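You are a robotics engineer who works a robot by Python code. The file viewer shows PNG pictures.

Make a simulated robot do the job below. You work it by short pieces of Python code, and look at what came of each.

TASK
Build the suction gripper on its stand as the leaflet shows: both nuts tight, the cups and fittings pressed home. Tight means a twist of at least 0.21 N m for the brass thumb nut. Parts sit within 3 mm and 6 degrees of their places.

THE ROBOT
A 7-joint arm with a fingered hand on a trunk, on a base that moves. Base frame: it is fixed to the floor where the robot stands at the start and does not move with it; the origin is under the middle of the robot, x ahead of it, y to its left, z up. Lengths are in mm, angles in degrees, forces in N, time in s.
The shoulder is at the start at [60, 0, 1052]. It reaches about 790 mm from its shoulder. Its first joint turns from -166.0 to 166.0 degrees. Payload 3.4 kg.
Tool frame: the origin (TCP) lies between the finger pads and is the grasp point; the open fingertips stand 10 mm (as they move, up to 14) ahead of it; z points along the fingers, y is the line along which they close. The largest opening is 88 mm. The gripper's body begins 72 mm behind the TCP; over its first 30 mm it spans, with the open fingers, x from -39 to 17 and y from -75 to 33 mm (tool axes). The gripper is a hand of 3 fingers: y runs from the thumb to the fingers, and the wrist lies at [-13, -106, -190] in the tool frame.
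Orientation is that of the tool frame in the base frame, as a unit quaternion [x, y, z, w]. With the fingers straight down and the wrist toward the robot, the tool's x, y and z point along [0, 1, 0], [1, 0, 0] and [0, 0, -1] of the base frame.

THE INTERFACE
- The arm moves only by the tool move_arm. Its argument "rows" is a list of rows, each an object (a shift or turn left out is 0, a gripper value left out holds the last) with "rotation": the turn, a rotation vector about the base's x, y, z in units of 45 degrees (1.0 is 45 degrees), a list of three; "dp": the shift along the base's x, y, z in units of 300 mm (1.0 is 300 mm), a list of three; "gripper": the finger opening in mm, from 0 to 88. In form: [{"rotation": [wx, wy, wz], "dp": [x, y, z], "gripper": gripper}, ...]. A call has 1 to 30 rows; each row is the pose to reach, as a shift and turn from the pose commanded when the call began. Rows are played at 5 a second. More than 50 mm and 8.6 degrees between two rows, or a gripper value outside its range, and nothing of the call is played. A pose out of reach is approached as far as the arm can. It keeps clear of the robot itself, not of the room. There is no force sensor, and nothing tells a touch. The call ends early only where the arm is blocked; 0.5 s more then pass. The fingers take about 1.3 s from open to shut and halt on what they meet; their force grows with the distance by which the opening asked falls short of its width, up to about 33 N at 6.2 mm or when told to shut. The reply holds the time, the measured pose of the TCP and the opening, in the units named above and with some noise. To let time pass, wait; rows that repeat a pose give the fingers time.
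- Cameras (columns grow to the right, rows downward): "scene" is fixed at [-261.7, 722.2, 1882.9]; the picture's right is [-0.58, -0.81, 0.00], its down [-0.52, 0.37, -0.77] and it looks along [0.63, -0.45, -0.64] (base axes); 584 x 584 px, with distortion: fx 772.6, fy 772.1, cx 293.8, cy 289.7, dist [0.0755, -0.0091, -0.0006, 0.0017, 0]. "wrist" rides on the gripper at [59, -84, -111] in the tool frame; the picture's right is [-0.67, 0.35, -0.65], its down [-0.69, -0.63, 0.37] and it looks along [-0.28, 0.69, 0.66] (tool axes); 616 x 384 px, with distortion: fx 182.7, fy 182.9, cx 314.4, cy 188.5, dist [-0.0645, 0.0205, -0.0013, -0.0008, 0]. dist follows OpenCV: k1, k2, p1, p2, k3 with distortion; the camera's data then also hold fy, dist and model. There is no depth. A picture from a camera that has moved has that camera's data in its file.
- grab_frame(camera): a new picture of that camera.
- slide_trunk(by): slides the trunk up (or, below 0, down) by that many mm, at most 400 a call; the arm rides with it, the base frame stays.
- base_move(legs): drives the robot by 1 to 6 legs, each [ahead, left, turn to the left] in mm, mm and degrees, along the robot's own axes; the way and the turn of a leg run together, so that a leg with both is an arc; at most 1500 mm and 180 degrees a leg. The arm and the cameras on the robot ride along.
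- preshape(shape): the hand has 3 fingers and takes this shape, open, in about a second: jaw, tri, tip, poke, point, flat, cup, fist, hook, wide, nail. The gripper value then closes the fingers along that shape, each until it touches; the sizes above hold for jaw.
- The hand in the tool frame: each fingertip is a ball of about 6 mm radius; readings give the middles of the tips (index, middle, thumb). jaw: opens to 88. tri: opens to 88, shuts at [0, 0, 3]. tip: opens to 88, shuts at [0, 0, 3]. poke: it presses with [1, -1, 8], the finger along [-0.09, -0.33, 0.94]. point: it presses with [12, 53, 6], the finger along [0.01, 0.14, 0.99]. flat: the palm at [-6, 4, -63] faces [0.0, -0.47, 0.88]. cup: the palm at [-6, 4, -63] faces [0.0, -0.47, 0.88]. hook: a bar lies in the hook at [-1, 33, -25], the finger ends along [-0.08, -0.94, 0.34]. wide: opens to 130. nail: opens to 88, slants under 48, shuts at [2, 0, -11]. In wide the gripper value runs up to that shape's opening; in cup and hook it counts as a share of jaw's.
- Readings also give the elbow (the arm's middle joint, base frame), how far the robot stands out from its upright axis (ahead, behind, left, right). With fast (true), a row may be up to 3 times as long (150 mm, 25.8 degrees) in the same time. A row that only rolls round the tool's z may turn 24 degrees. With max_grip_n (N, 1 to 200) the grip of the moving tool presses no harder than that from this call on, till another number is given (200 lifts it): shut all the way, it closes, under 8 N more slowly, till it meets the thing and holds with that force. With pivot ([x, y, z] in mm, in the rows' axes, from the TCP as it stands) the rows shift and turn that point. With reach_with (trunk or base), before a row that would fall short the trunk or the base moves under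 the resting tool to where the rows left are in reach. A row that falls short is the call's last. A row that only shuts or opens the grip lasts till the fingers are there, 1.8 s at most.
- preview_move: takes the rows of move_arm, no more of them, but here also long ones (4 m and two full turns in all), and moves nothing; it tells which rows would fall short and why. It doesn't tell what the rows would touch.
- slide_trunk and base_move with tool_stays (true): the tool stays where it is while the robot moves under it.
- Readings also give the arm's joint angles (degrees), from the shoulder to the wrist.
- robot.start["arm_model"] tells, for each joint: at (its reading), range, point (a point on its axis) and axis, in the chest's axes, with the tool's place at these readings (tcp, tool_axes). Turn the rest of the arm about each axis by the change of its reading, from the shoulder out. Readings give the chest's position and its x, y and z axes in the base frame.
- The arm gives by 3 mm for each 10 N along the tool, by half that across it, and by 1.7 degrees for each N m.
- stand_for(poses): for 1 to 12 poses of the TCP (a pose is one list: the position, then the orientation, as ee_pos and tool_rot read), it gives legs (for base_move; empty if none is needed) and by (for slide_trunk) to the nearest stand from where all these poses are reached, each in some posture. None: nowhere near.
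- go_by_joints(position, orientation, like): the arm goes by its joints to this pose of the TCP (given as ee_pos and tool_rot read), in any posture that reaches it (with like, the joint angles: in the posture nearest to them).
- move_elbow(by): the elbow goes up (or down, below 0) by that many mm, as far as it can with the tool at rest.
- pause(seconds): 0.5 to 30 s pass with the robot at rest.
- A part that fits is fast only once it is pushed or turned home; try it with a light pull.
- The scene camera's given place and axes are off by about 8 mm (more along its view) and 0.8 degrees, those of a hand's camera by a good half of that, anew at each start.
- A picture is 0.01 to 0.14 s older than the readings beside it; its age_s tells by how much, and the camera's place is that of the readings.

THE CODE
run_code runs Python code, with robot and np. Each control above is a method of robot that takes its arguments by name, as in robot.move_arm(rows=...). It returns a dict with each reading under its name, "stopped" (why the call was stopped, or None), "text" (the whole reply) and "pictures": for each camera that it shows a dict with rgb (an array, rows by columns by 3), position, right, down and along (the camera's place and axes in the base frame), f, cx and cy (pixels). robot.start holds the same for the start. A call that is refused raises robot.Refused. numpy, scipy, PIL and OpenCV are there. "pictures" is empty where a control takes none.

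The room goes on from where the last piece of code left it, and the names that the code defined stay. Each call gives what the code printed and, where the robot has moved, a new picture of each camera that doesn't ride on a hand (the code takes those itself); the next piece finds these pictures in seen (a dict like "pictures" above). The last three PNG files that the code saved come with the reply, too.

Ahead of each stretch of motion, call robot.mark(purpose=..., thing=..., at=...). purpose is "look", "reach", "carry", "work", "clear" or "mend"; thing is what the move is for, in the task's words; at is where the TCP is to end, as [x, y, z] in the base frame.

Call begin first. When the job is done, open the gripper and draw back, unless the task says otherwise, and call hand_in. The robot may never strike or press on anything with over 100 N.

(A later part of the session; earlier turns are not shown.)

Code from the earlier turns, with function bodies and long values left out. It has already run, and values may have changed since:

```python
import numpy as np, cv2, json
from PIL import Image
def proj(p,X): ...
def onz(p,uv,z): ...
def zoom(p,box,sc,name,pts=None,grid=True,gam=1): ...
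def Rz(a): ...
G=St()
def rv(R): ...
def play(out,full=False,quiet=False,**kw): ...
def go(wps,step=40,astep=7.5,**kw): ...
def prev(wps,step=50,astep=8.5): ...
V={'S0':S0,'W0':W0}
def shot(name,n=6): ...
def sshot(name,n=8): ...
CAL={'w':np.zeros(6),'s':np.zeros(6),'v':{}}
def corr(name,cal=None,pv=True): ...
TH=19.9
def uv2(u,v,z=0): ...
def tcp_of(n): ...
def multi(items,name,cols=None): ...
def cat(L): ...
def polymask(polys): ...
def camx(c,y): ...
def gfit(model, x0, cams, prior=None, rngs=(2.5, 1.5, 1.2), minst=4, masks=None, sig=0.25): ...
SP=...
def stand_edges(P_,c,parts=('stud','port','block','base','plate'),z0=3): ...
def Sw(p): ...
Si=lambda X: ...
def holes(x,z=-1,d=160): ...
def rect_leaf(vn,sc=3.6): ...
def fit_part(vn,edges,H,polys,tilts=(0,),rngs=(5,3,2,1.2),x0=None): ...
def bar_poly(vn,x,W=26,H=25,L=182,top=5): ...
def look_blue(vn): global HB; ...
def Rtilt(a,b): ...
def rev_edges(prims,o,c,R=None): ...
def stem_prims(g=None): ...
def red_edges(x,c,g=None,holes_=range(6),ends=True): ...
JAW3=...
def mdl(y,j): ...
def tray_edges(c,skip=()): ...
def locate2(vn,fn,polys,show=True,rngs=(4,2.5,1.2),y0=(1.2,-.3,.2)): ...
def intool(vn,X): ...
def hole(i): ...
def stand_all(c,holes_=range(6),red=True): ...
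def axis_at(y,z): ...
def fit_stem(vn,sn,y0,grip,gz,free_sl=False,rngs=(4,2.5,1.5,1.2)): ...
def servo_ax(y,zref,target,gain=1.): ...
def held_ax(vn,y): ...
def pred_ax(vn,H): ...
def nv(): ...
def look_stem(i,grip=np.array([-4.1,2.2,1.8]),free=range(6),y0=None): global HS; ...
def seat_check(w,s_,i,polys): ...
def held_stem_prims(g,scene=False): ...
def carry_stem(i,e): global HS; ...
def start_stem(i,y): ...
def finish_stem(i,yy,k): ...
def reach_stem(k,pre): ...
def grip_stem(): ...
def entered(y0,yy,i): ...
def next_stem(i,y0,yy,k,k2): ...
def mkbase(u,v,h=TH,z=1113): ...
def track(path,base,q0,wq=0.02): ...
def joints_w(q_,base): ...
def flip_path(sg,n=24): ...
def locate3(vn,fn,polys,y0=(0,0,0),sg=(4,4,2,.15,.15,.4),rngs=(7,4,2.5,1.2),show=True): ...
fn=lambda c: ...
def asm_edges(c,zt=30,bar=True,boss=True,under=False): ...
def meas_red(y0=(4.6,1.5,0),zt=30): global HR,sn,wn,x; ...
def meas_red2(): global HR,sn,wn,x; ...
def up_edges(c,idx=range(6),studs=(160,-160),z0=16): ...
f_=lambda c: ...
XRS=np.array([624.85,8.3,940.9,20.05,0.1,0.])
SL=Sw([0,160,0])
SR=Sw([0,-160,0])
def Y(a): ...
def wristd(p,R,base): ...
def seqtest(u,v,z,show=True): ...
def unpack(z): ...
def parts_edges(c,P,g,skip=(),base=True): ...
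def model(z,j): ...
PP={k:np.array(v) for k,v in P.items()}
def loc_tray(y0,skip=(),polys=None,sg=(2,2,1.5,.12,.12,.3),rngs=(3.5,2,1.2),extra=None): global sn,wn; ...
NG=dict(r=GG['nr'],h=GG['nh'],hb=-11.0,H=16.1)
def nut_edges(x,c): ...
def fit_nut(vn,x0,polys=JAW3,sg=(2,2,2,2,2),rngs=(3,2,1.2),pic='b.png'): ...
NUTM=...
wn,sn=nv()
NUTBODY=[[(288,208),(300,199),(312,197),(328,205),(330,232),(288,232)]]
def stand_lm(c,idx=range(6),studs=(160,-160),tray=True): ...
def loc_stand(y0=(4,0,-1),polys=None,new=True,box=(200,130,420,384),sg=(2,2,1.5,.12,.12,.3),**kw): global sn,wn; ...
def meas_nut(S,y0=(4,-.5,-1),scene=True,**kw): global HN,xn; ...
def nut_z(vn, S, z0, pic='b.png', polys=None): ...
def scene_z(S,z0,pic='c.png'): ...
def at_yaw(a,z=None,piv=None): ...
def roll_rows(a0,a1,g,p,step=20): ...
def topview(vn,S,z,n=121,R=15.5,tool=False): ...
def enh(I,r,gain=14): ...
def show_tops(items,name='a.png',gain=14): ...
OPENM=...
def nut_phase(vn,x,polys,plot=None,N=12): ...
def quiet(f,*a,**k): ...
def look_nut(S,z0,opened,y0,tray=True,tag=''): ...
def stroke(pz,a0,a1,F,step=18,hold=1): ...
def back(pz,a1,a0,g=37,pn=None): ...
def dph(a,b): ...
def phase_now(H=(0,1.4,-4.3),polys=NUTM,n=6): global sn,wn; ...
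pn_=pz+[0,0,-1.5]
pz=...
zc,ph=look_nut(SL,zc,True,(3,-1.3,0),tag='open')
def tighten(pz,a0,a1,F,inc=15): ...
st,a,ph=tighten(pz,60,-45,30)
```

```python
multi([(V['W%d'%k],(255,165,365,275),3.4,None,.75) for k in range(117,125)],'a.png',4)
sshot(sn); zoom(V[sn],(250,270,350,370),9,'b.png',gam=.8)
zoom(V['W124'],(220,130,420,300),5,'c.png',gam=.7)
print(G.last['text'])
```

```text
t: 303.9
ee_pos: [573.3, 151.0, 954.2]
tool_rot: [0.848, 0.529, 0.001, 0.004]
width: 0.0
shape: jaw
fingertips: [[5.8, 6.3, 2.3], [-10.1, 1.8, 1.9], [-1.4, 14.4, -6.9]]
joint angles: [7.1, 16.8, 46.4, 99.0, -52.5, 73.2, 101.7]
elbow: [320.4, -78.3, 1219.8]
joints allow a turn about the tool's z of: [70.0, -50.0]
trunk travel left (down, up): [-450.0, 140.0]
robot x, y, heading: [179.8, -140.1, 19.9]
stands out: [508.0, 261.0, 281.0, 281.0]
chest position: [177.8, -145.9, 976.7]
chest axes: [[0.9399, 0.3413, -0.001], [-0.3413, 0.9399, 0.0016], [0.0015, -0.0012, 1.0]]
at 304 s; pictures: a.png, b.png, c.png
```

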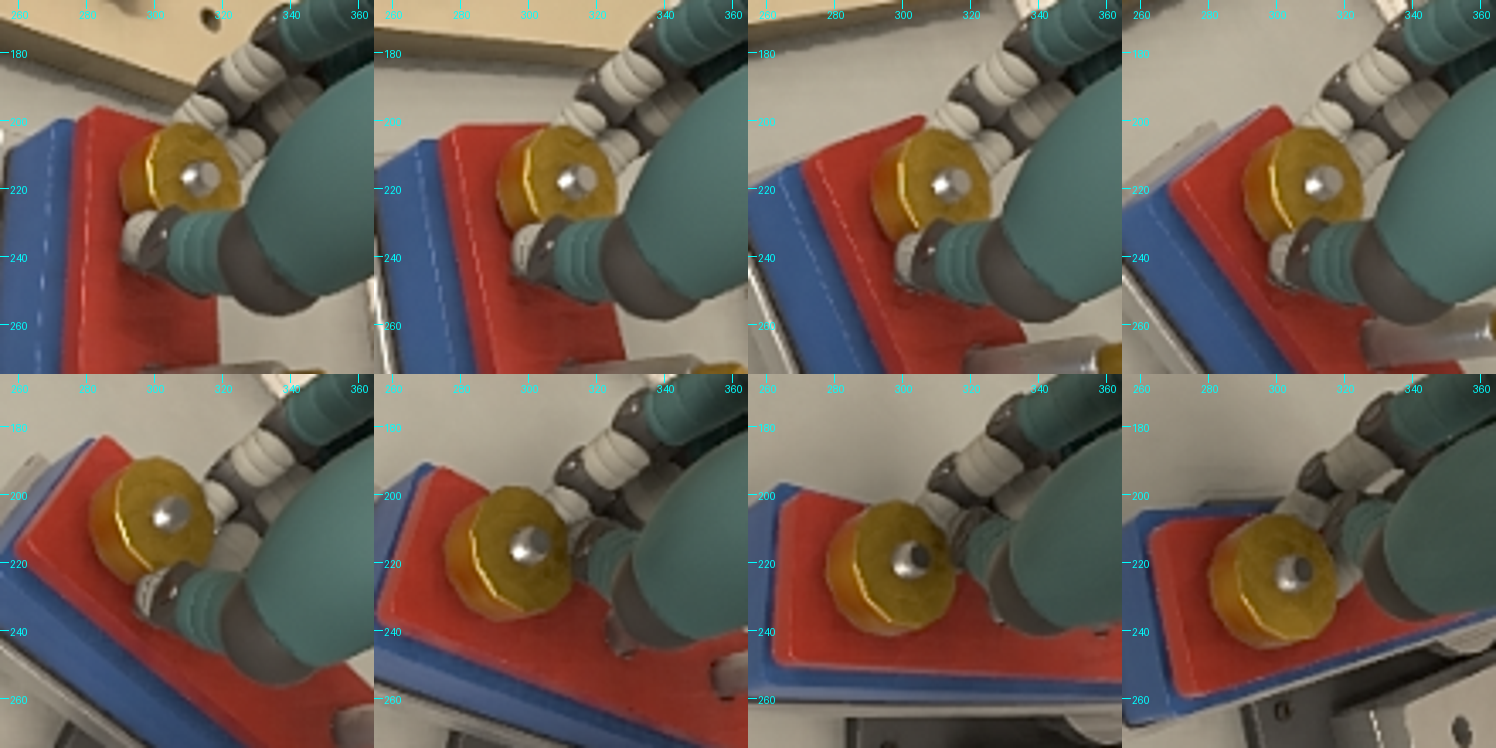

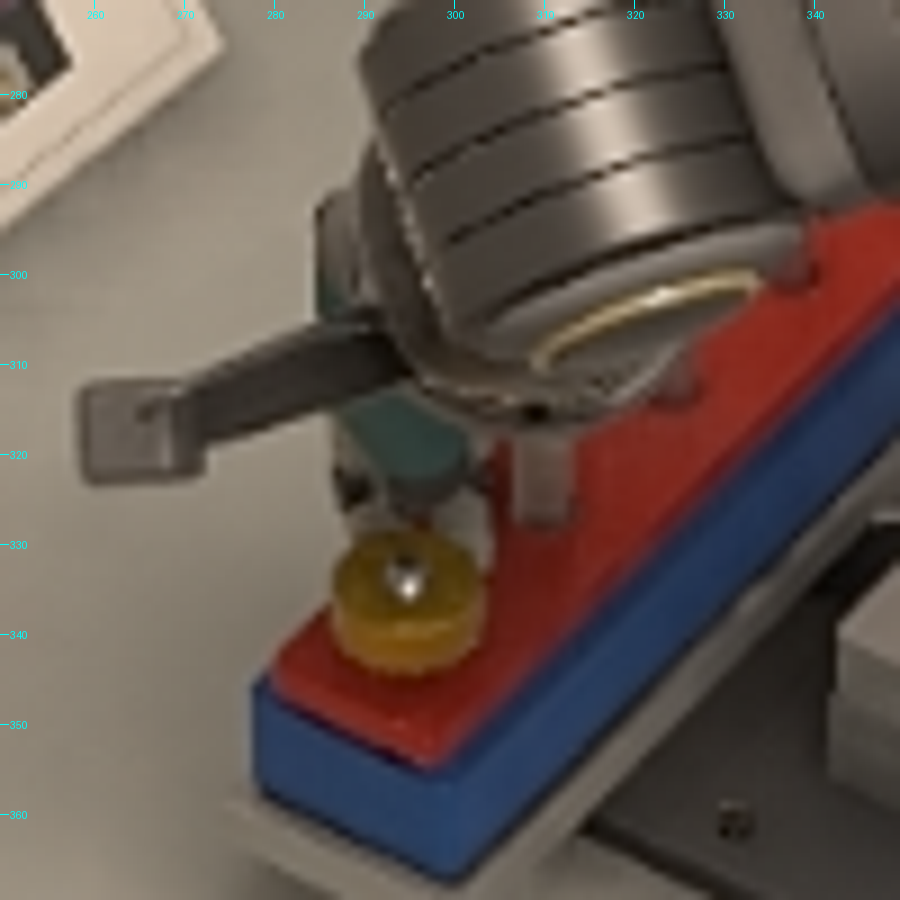

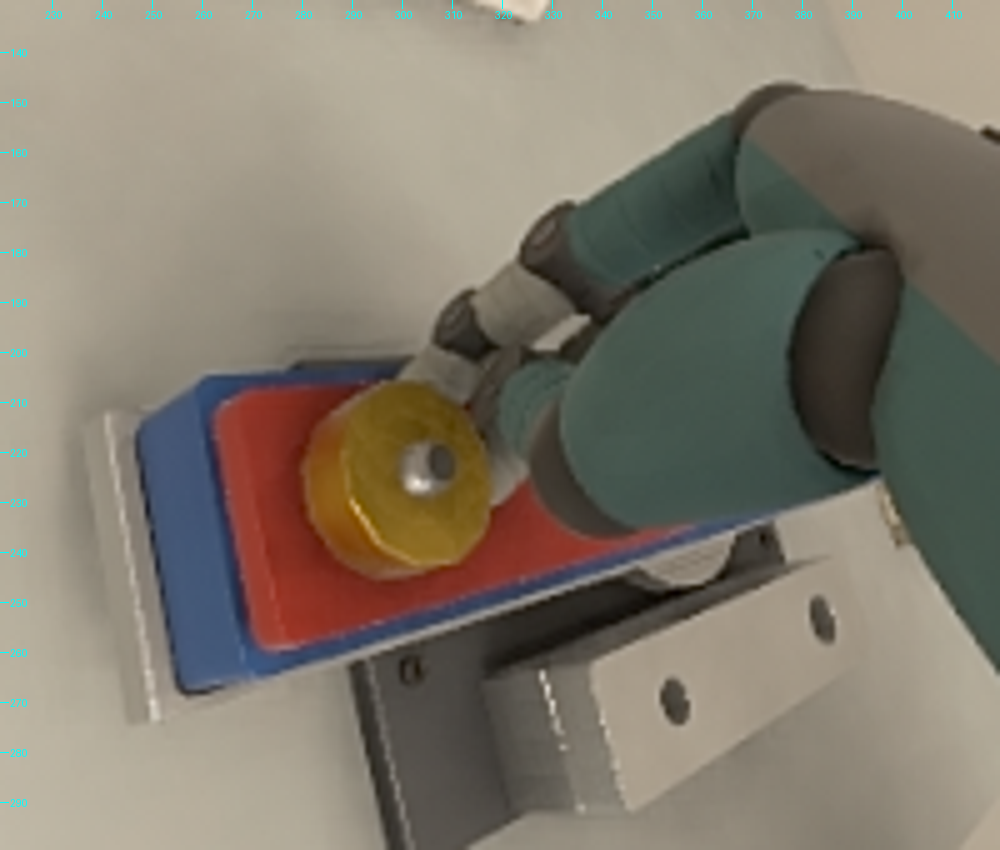

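```python
def phase_at(vn,uv0,polys,z=956.5):
    c=corr(vn); tp,tR=tcp_of(vn); X0=onz(c,uv0,tp[2]+3.5); x0=np.array(list(X0)+[0,0.])
    def ne(y): return rev_edges([('far',NG['r'],0,95,24),('near',NG['r'],NG['hb'],75,18),('cyl',NG['r']+.2,-9,-2,4)],y[:3],c)
    x_,sd,info=gfit(lambda y,j:(c,)+ne(y),x0[:3],[c],prior=lambda y:(y-x0[:3])/np.array([2,2,1]),masks=[polymask(polys)],rngs=(3,1.5,1.2))
    print(vn,np.round(intool(vn,x_),1),info,end=' '); return nut_phase(vn,np.r_[x_,0,0],polys),x_
thumbs={116:OPENM,117:NUTM,118:NUTM,119:NUTM,120:NUTM,121:[[(292,222),(316,218),(330,200),(360,200),(360,260),(292,260)]],122:[[(311,200),(360,200),(360,240),(311,240)]],123:[[(312,200),(360,200),(360,240),(312,240)]],124:[[(314,200),(360,200),(360,240),(314,240)]]}
cen={116:(311,217),117:(311,217),118:(312,218),119:(312,219),120:(312,218),121:(302,207),122:(299,215),123:(300,219),124:(304,223.5)}
its=[]
for k in range(116,125):
    ph_,x_=phase_at('W%d'%k,cen[k],thumbs[k]); I,r=topview('W%d'%k,x_,x_[2],R=18); its.append(np.clip(I/I.max(),0,1)**.7*255)
im=Image.fromarray(np.vstack([np.hstack(its[:5]),np.hstack(its[5:]+[its[0]*0])]).astype(np.uint8)); im.resize((int(im.width*2.5),int(im.height*2.5)),Image.BICUBIC).save('a.png')
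```

```text
W116 [-0.2  0.9 -3.6] [(26, 0.1)] phase W116: 10.6 amp 0.07 res 0.07 n 111
W117 [-0.9  1.3 -4.1] [(25, 0.25)] phase W117: 13.2 amp 0.26 res 0.08 n 92
W118 [-1.8  1.4 -3.8] [(26, 0.19)] phase W118: 7.9 amp 0.07 res 0.12 n 90
W119 [-2.5  0.6 -4. ] [(26, 0.2)] phase W119: 14.7 amp 0.18 res 0.11 n 87
W120 [-1.8  0.7 -3.8] [(25, 0.12)] phase W120: 28.8 amp 0.25 res 0.07 n 89
W121 [11.  3. -5.] [(36, 0.15)] phase W121: 0.2 amp 0.20 res 0.05 n 134
W122 [ 9.9 -5.7 -3.5] [(40, 0.2)] phase W122: 29.9 amp 0.18 res 0.05 n 134
W123 [ 6.6 -7.3 -3.4] [(38, 0.11)] phase W123: 30.0 amp 0.16 res 0.08 n 128
W124 [ 3.3 -8.5 -3.8] [(39, 0.19)] phase W124: 0.7 amp 0.14 res 0.06 n 123
at 304 s; pictures: a.png
```

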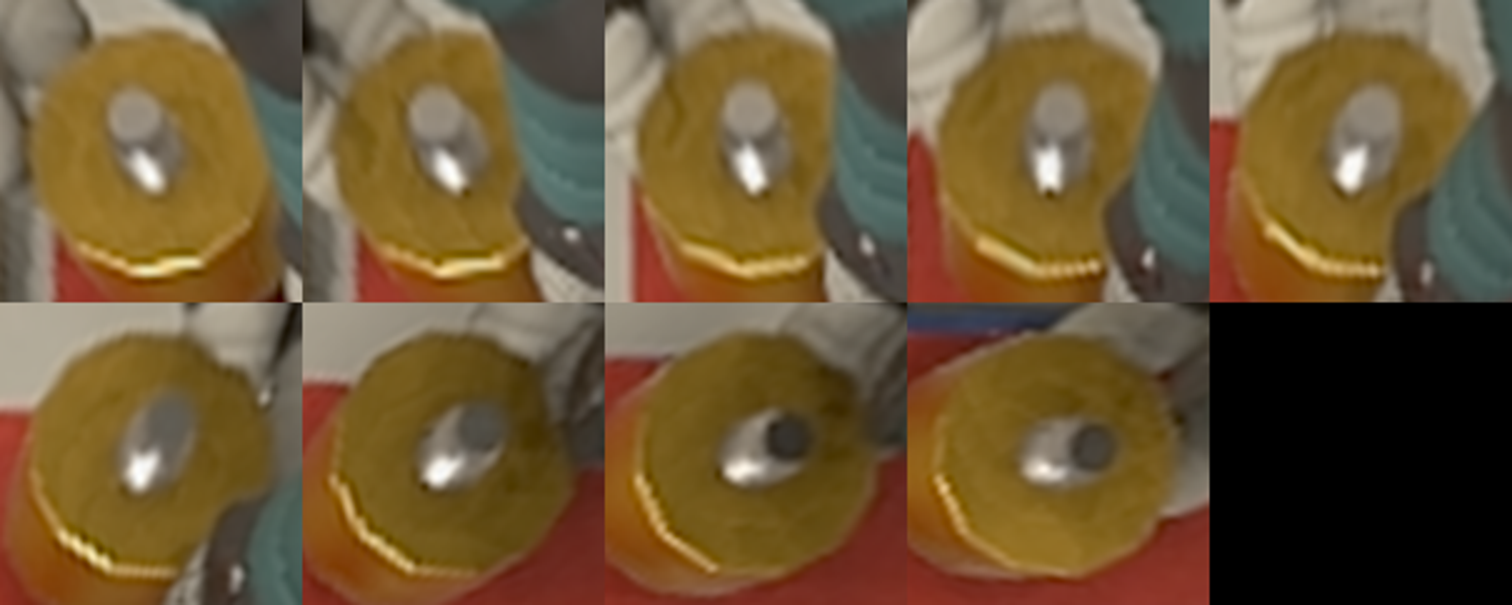

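```python
robot.mark(purpose='clear',thing='brass thumb nut',at=list(G.p+[4,-5,50]))
p=G.p+[5,-6,0]; R=G.R
play([(p+[0,0,1],R,0),(p+[0,0,8],R,0),(p+[0,0,20],R,0),(p+[-3,4,36],R,12),(p+[-8,10,52],R,30)],max_grip_n=12,full=True)
sshot('Sx'); zoom(V['Sx'],(250,270,350,370),9,'b.png',gam=.8)
print(G.p)
```

```text
t 305.8 pos [ 561.7  163.  1006.3] err [-3.   1.6  1.9] rerr [-0.06, 0.1, -0.22] w 29.0 stop None
  J [5.9, 14.7, 47.3, 91.4, -48.6, 79.9, 95.2] elb [312.6, -76.1, 1223.0] base [179.8, -140.1, 19.9] chest [176.6, -142.1, 978.3] tips [[4.9, 20.4, 2.3], [-9.1, 21.2, 4.3], [-0.3, -21.4, 1.7]]
[ 564.7  161.4 1004.4]
at 306 s; pictures: scene, b.png
```

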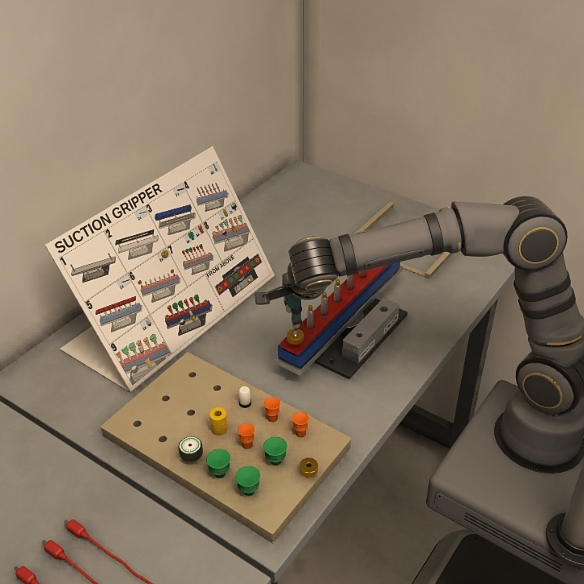

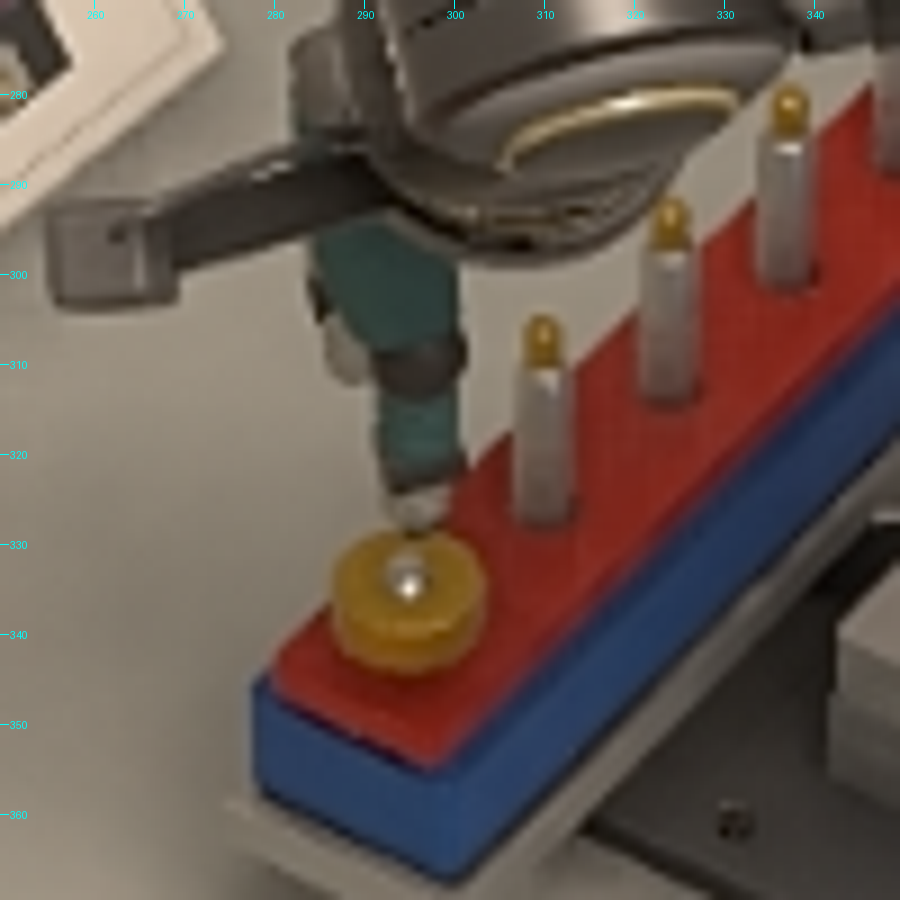

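```python
nA=np.array([*PP['nutA'],888.2]); R=Y(75)
NC=np.array([-1.3,1.3,0])  # wanted nut axis in the camera-derived tool frame
OFF=np.array([1.2,-0.3,0.3])
pg=np.array([nA[0],nA[1],885.2])-R@NC-OFF
robot.mark(purpose='reach',thing='brass thumb nut',at=list(pg))
pm=G.p+(pg-G.p)*0.6; pm[2]=985
wp=[(pm,Y(25),40),(pg+[0,0,50],Y(70),42),(pg+[0,0,30],R,42),(pg+[0,0,30],R,42)]
prev(wp); go(wp,step=40,astep=8.4,full=True)
y=loc_tray((3.5,-1,-1),skip=('nutB',),sg=(3,3,1.5,.12,.12,.3),rngs=(5,3,1.2))
print(intool(wn,nA))
```

```text
every row is in reach
fingertips at the last pose, as now bent (base frame): [[357.0, 292.0, 913.0], [371.0, 293.0, 912.0], [366.0, 250.0, 914.0]]
t 309.6 pos [363.2 271.  914.8] err [-2.1 -0.6 -0.1] rerr [0.01, -0.23, 0.03] w 41.2 stop None
  J [-16.4, 2.2, 26.4, 119.2, 35.7, 31.4, -58.8] elb [258.3, -86.6, 1237.8] base [179.8, -140.1, 19.9] chest [176.4, -142.1, 978.4] tips [[5.2, 26.6, 3.5], [-9.3, 26.7, 2.8], [0.0, -27.2, 1.5]]
W125
loc W125 [ 3.32 -0.57 -1.48 -0.06 -0.11  0.14] [0.22 0.28 0.24 0.08 0.07 0.07] [(95, 0.11)] tcp-cmd [ 0.47 -1.05 -1.59] [-0.09 -0.28  0.04]
[-2.   2.  25.1]
at 310 s; pictures: scene, a.png
```

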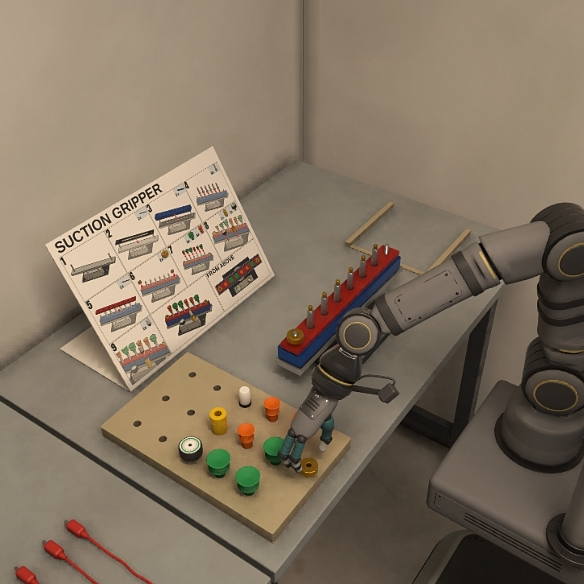

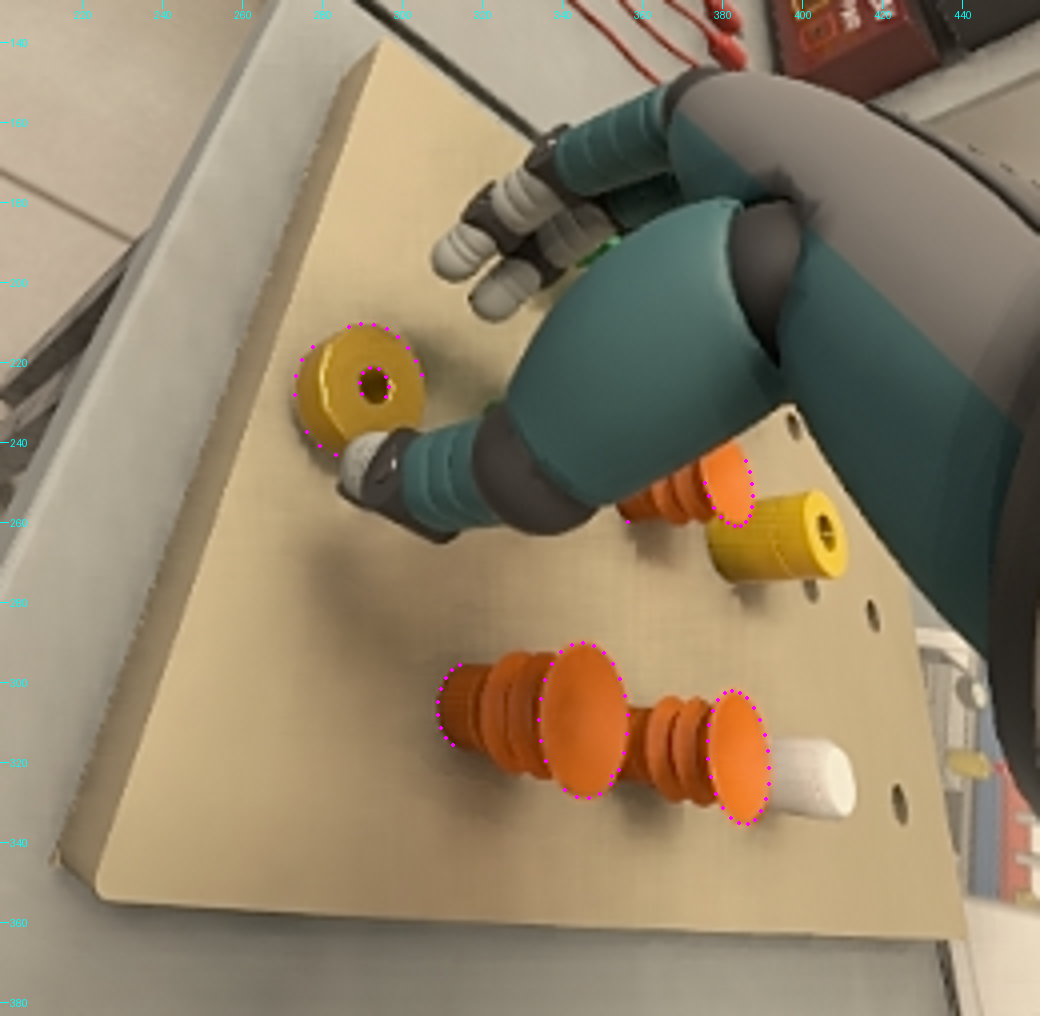

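```python
tp,tR=tcp_of(wn); R=G.R
p=G.p+(np.array([nA[0],nA[1],884.8])-R@NC-tp)
play([(p+[0,0,14],R,42),(p+[0,0,4],R,42),(p,R,42)],quiet=True)
play([(p,R,0),(p,R,0)],max_grip_n=12,full=True)
robot.mark(purpose='carry',thing='brass thumb nut',at=[SR[0],SR[1],958])
HN=np.array([-1.4,1.3,-3.3]); R2=Y(52); OFF=np.array([1.0,-0.3,0.3])
ph_=np.array([SR[0],SR[1],986])-R2@HN-OFF
wp=[(p+[0,0,4],R,0),(p+[0,0,16],R,0),(p+[0,-3,45],R,0),(uv2(470,30,985),Y(70),0),(uv2(545,-230,1012),Y(58),0),(ph_+Rz(TH)@[-6,8,24],Y(53),0),(ph_+[0,0,8],R2,0),(ph_,R2,0),(ph_,R2,0)]
prev(wp); go(wp,step=42,full=True)
SKIP=['nutA','nutB']
meas_nut(SR,y0=(3,-1,-.5),tray=False)
```

```text
t 312.3 pos [363.9 272.3 886.3] err [-2.1 -0.  -0.1] rerr [0.01, -0.23, -0.09] w 22.4 stop None
  J [-16.3, 5.6, 26.9, 121.4, 38.6, 26.5, -63.3] elb [269.3, -77.4, 1232.0] base [179.8, -140.1, 19.9] chest [176.4, -142.0, 978.3] tips [[4.5, 16.8, 3.4], [-9.6, 15.4, 2.6], [-0.2, -16.8, 1.7]]
every row is in reach
fingertips at the last pose, as now bent (base frame): [[676.0, -125.0, 981.0], [689.0, -131.0, 981.0], [670.0, -159.0, 982.0]]
t 316.8 pos [ 675.3 -141.7  982.5] err [-1.6  1.4  0.1] rerr [0.13, 0.1, -0.09] w 20.5 stop None
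  J [22.2, 22.8, -18.8, 80.5, 44.8, 82.3, -99.8] elb [365.9, -139.9, 1207.9] base [179.8, -140.1, 19.9] chest [176.9, -142.6, 978.3] tips [[4.5, 16.8, 3.4], [-10.0, 16.3, 3.8], [-0.7, -18.4, 1.9]]
W126
loc W126 [ 2.85 -0.91 -2.46  0.46 -0.45  0.11] [0.22 0.14 0.23 0.04 0.07 0.03] [(301, 0.2)] tcp-cmd [ 1.36  1.86 -1.16] [ 0.62 -0.5   0.16]
nut [ 680.77 -139.26  983.21    0.38   -1.48] [0.5  0.45 0.72 0.89 0.7 ] [(42, 0.23)] in tool [-1.76  2.68 -1.93] [ 1.   -0.07]
nut-stud [1.1 3.3] nut top 983.2072220801741
scene [3.9 3.4] [0.3 0.3] [(37, 0.61)]
at 317 s; pictures: scene, a.png, b.png, c.png
```

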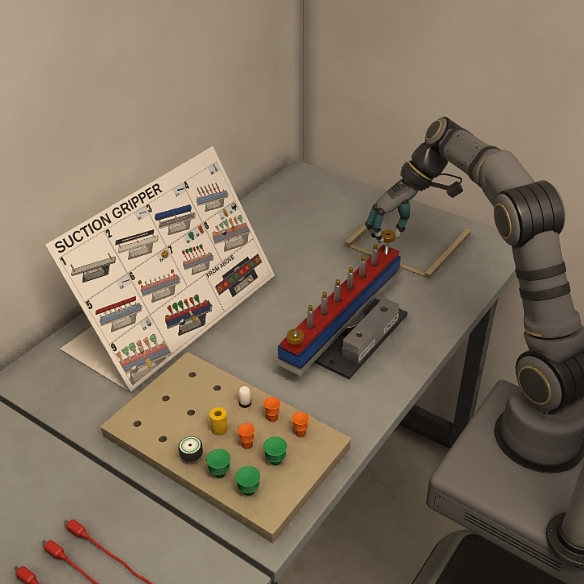

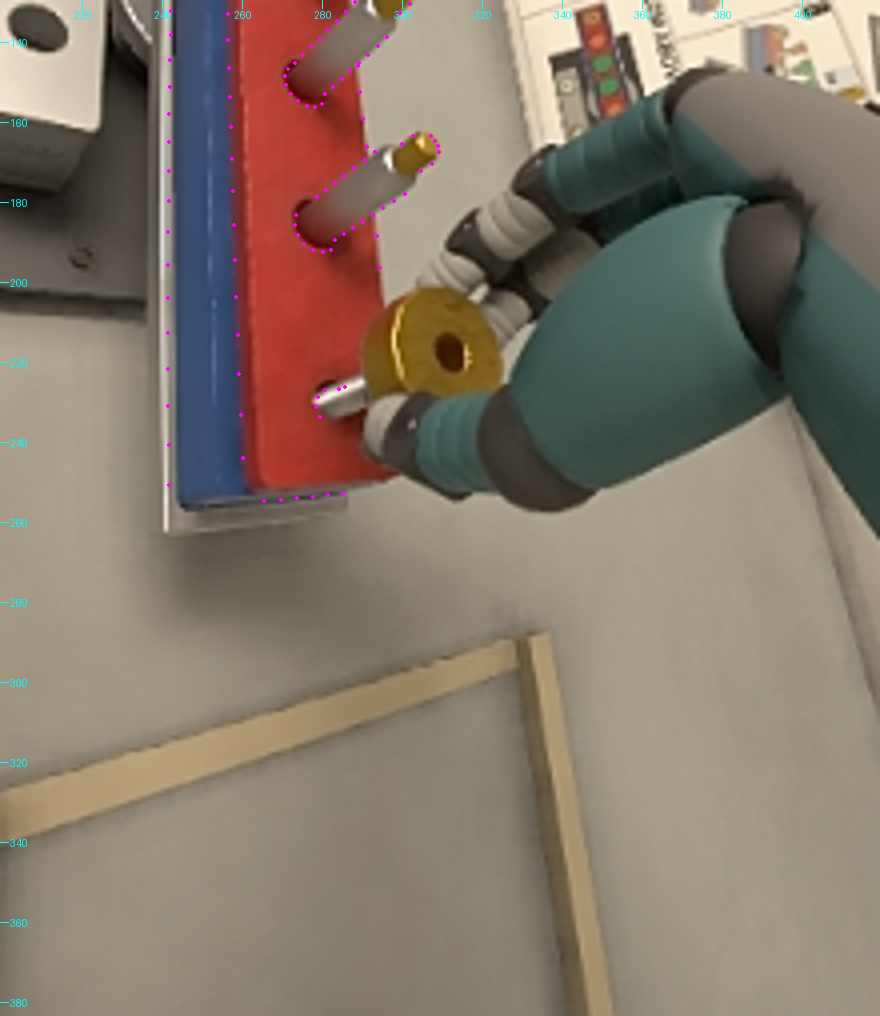

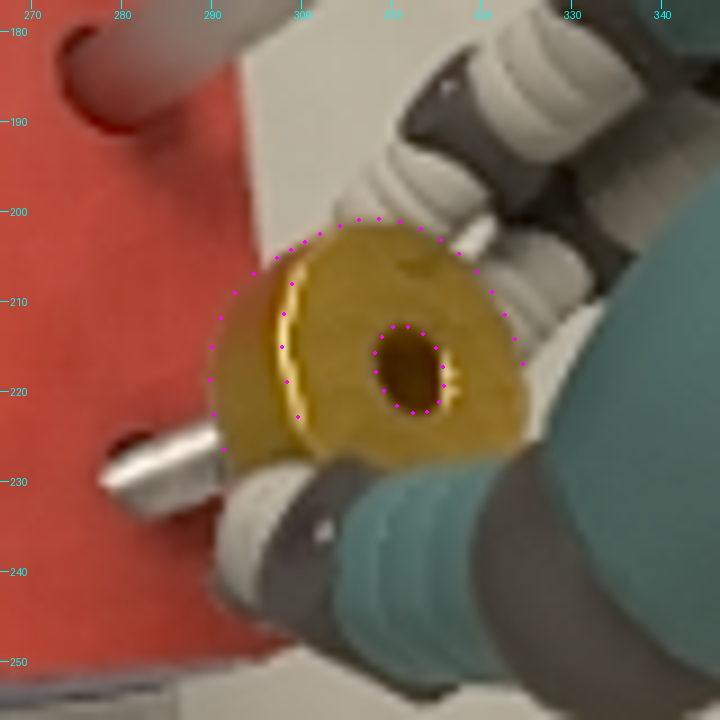

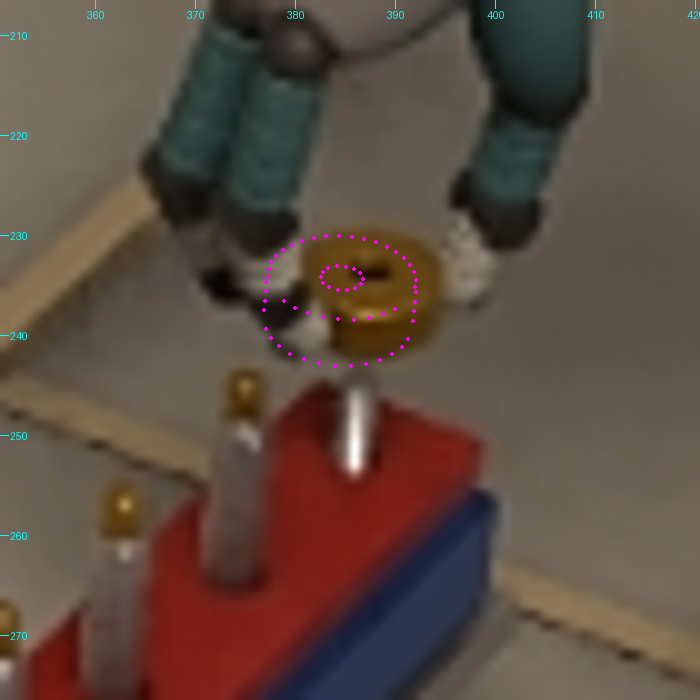

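```python
def locate_ms(vn,fn,polys,y0,sg=(3,3,1.5,.1,.1,.2),ds=2.0,rngs=(2.5,1.5,1.2),show=True):
    c0=corr(vn,pv=False); y0=np.array(list(y0)+[0,0,0.]); best=None; m=polymask(polys)
    for d in [(0,0),(ds,0),(-ds,0),(0,ds),(0,-ds)]:
        ys=y0+np.r_[d,0,0,0,0]
        y,sd,info=gfit(lambda y,j:(camx(c0,y),)+fn(camx(c0,y)),ys,[c0],prior=lambda y:(y-y0)/np.array(sg),masks=[m],rngs=rngs)
        sc=info[0][0]/(1+5*(info[0][1] or 9))
        if best is None or sc>best[0]: best=(sc,y,sd,info,gfit.ok)
    _,y,sd,info,gfit.ok=best; CAL['v'][vn]=y
    if show:
        with np.printoptions(precision=2): print('loc',vn,y,sd[:3],info,'tcp-cmd',tcp_of(vn)[0]-V[vn]['cp'],rv(tcp_of(vn)[1]@V[vn]['cR'].T))
    return y
f_=lambda c:stand_lm(c,tray=False)
y=locate_ms(wn,f_,list(JAW3)+NUTBODY,(3,-2,-.5)); ok=gfit.ok[0]; c=corr(wn)
zoom(c,(130,0,400,290),4.5,'a.png',pts=proj(c,f_(c)[0][ok]),gam=.8)
tp,tR=tcp_of(wn); xn=fit_nut(wn,list(tp+tR@HN)+[0,0],polys=NUTM,sg=(1,1,.6,1,1),pic=None); print('nut-stud',xn[:2]-SR[:2],xn[2])
cs=corr(sn)
xs,sd,info=gfit(lambda y,j:(cs,)+nut_edges([y[0],y[1],xn[2]-1.1,0,0],cs),onz(cs,[387.5,233.6],xn[2]-1.1)[:2],[cs],rngs=(1.5,1.2)); print('scene',xs-SR[:2],sd,info, proj(cs,np.array([[SR[0],SR[1],943],[SR[0],SR[1],958]])))
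```

```text
loc W126 [ 2.89 -0.83 -2.06  0.39 -0.39  0.09] [0.21 0.13 0.24] [(307, 0.2)] tcp-cmd [ 1.31  1.77 -0.93] [ 0.55 -0.44  0.14]
nut [ 680.22 -139.83  984.23   -0.35   -1.  ] [0.3  0.28 0.43 0.65 0.61] [(41, 0.2)] in tool [-1.43  2.07 -2.73] [0.8  0.69]
nut-stud [0.6 2.8] 984.2332989895574
scene [ 2.2 -2.6] [0.2 0.2] [(59, 0.17)] [[385.9 250.9]
 [386.4 244.9]]
at 317 s; pictures: a.png
```

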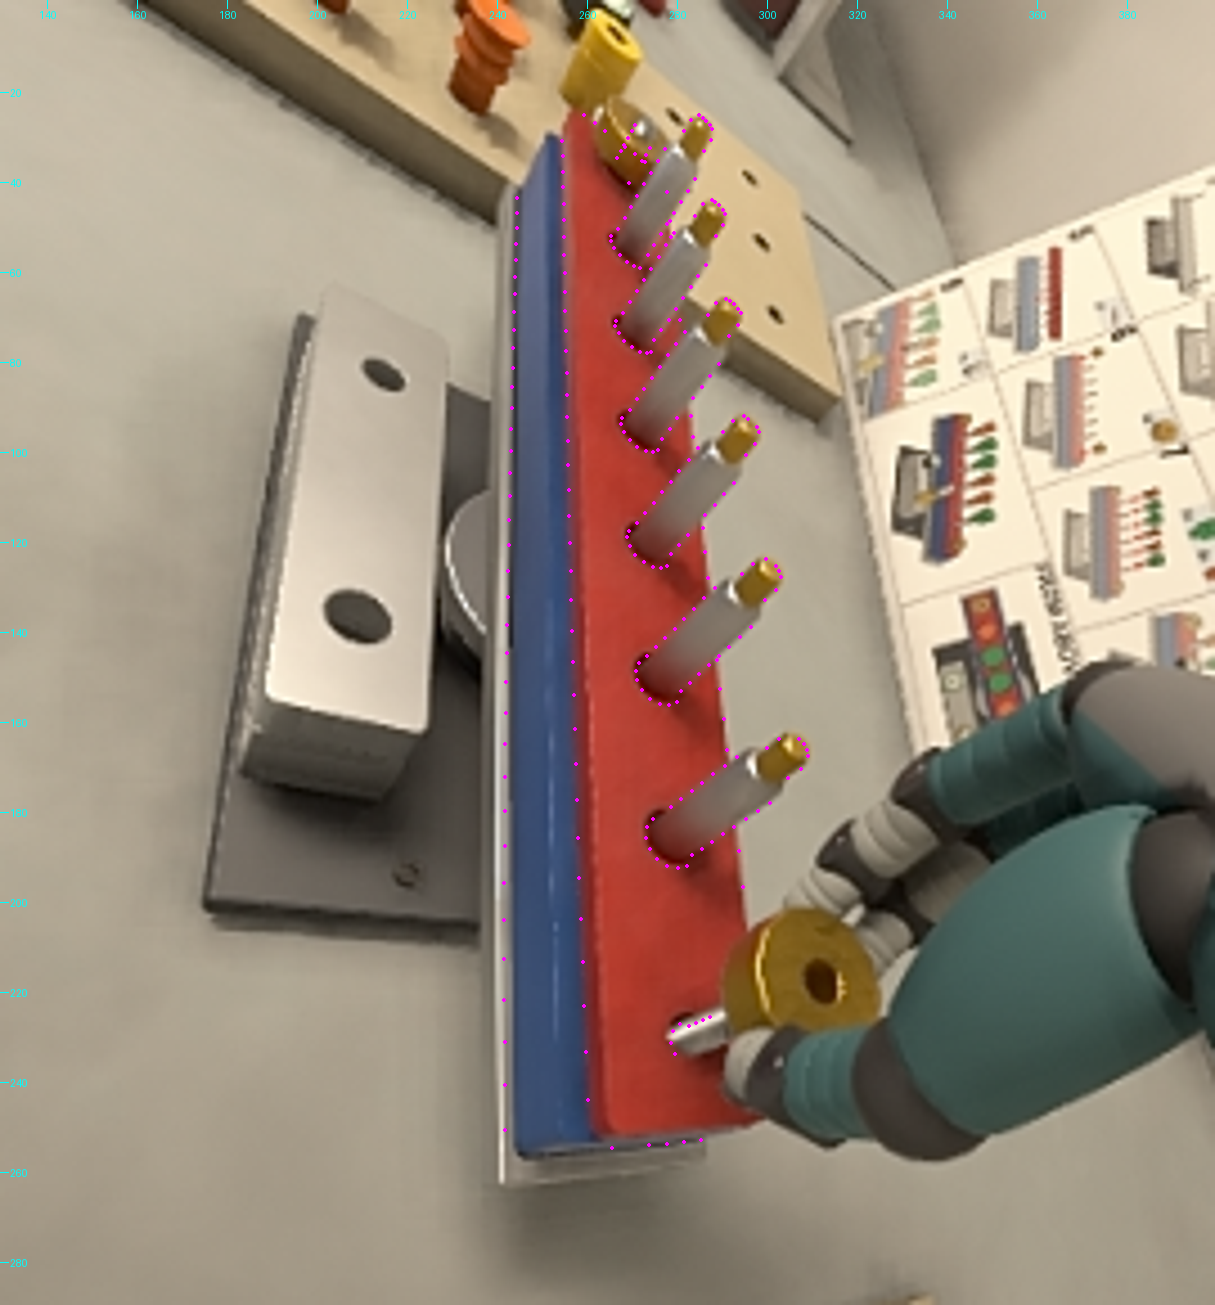

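```python
def fixed_lm(c,studs=(-160,)):
    E=[stand_edges(SP,c,('port','block','base'))]
    for sy in studs: E.append(rev_edges([('cyl',3.72,42,56,10)],Sw([0,sy,0]),c))
    return cat(E)
y=locate_ms(wn,fixed_lm,list(JAW3)+NUTBODY,(3,-2,-.5),sg=(3,3,1.2,.1,.1,.15)); ok=gfit.ok[0]; c=corr(wn)
xr,sd,info=gfit(lambda y,j:(c,)+red_edges(y,c),XRS,[c],masks=[polymask(list(JAW3)+NUTBODY)],rngs=(2.5,1.5,1.2),prior=lambda y:(y-XRS)/np.array([1,1,1,.3,.5,.2])); ok2=gfit.ok[0]
with np.printoptions(precision=2): print('red',xr,info,Si(xr[:3]))
zoom(c,(130,0,400,290),4.5,'a.png',pts=np.vstack([proj(c,fixed_lm(c)[0][ok]),proj(c,red_edges(xr,c)[0][ok2]),proj(c,up_edges(c,studs=())[0])]),gam=.8)
tp,tR=tcp_of(wn); xn=fit_nut(wn,list(tp+tR@HN)+[0,0],polys=NUTM,sg=(1,1,.6,1,1),pic=None); print('nut-stud',xn[:2]-SR[:2],xn[2])
```

```text
loc W126 [ 2.62 -2.63 -0.22  0.07  0.06 -0.06] [0.34 0.26 0.36] [(97, 0.11)] tcp-cmd [ 0.33 -0.86 -0.09] [ 0.23  0.   -0.01]
red [623.68   8.01 939.7   20.17  -0.73   0.2 ] [(115, 0.1)] [-0.97  0.68 38.69]
nut [ 679.16 -142.51  985.11   -0.43   -1.  ] [0.3  0.28 0.43 0.65 0.6 ] [(40, 0.18)] in tool [-1.35  1.99 -2.79] [1.16 0.31]
nut-stud [-0.5  0.1] 985.1070282159374
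at 317 s; pictures: a.png
```

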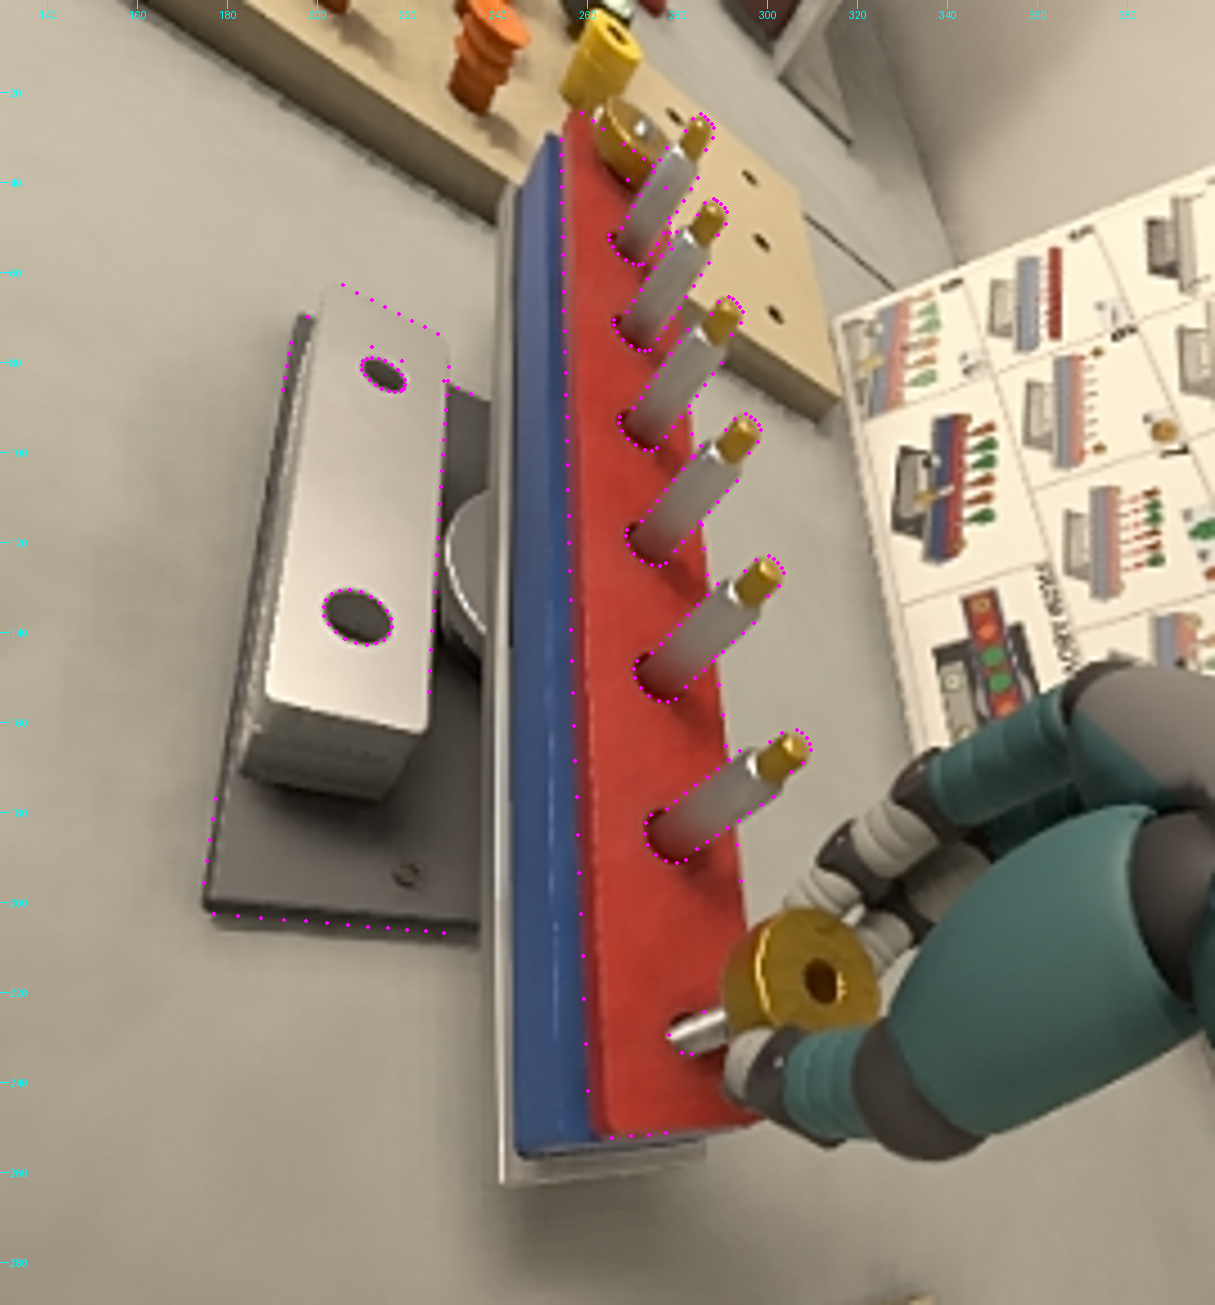

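```python
p=G.p+[0.2,0.1,-13]; R=G.R
play([(p+[0,0,9],R,0),(p+[0,0,6],R,0),(p+[0,0,4],R,0),(p+[0,0,2],R,0),(p,R,0)],full=True)
def loc_fixed(y0=(2.8,-2,-.3),polys=None,fn=None,box=(130,60,400,290)):
    global wn,sn
    wn,sn=nv(); shot(wn); print(wn); fn=fn or fixed_lm
    y=locate_ms(wn,fn,list(JAW3)+NUTBODY if polys is None else polys,y0,sg=(2,2,1.2,.1,.1,.15),ds=1.5); ok=gfit.ok[0]; c=corr(wn)
    zoom(c,box,4,'a.png',pts=proj(c,fn(c)[0][ok]),gam=.8); return y
y=loc_fixed()
tp,tR=tcp_of(wn); xn=fit_nut(wn,list(tp+tR@HN)+[0,0],polys=NUTM,sg=(1,1,.8,1.5,1.5)); print('nut-stud',xn[:2]-SR[:2],xn[2]); scene_z(SR,xn[2]-1)
```

```text
t 318.1 pos [ 676.7 -143.   970.1] err [-0.4  0.   0.7] rerr [0.13, 0.1, -0.09] w 20.4 stop None
  J [22.4, 23.4, -18.6, 81.9, 45.1, 80.9, -101.2] elb [365.4, -138.1, 1201.8] base [179.8, -140.1, 19.9] chest [177.0, -142.5, 978.3] tips [[4.5, 16.8, 3.4], [-10.0, 16.3, 3.8], [-0.7, -18.4, 1.9]]
W127
loc W127 [ 2.76 -2.49  0.08  0.01 -0.02 -0.12] [0.32 0.23 0.33] [(98, 0.1)] tcp-cmd [ 1.18 -1.94  1.22] [ 0.23  0.06 -0.01]
nut [ 680.   -143.69  973.8    -0.14   -1.97] [0.34 0.3  0.5  0.85 0.7 ] [(40, 0.25)] in tool [-1.21  1.73 -3.18] [ 2.04 -0.28]
nut-stud [ 0.3 -1.1] 973.8036481916702
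scene z [973.88   0.63] [0.13 0.13] [(60, 0.19)]
at 318 s; pictures: scene, a.png, b.png, c.png
```

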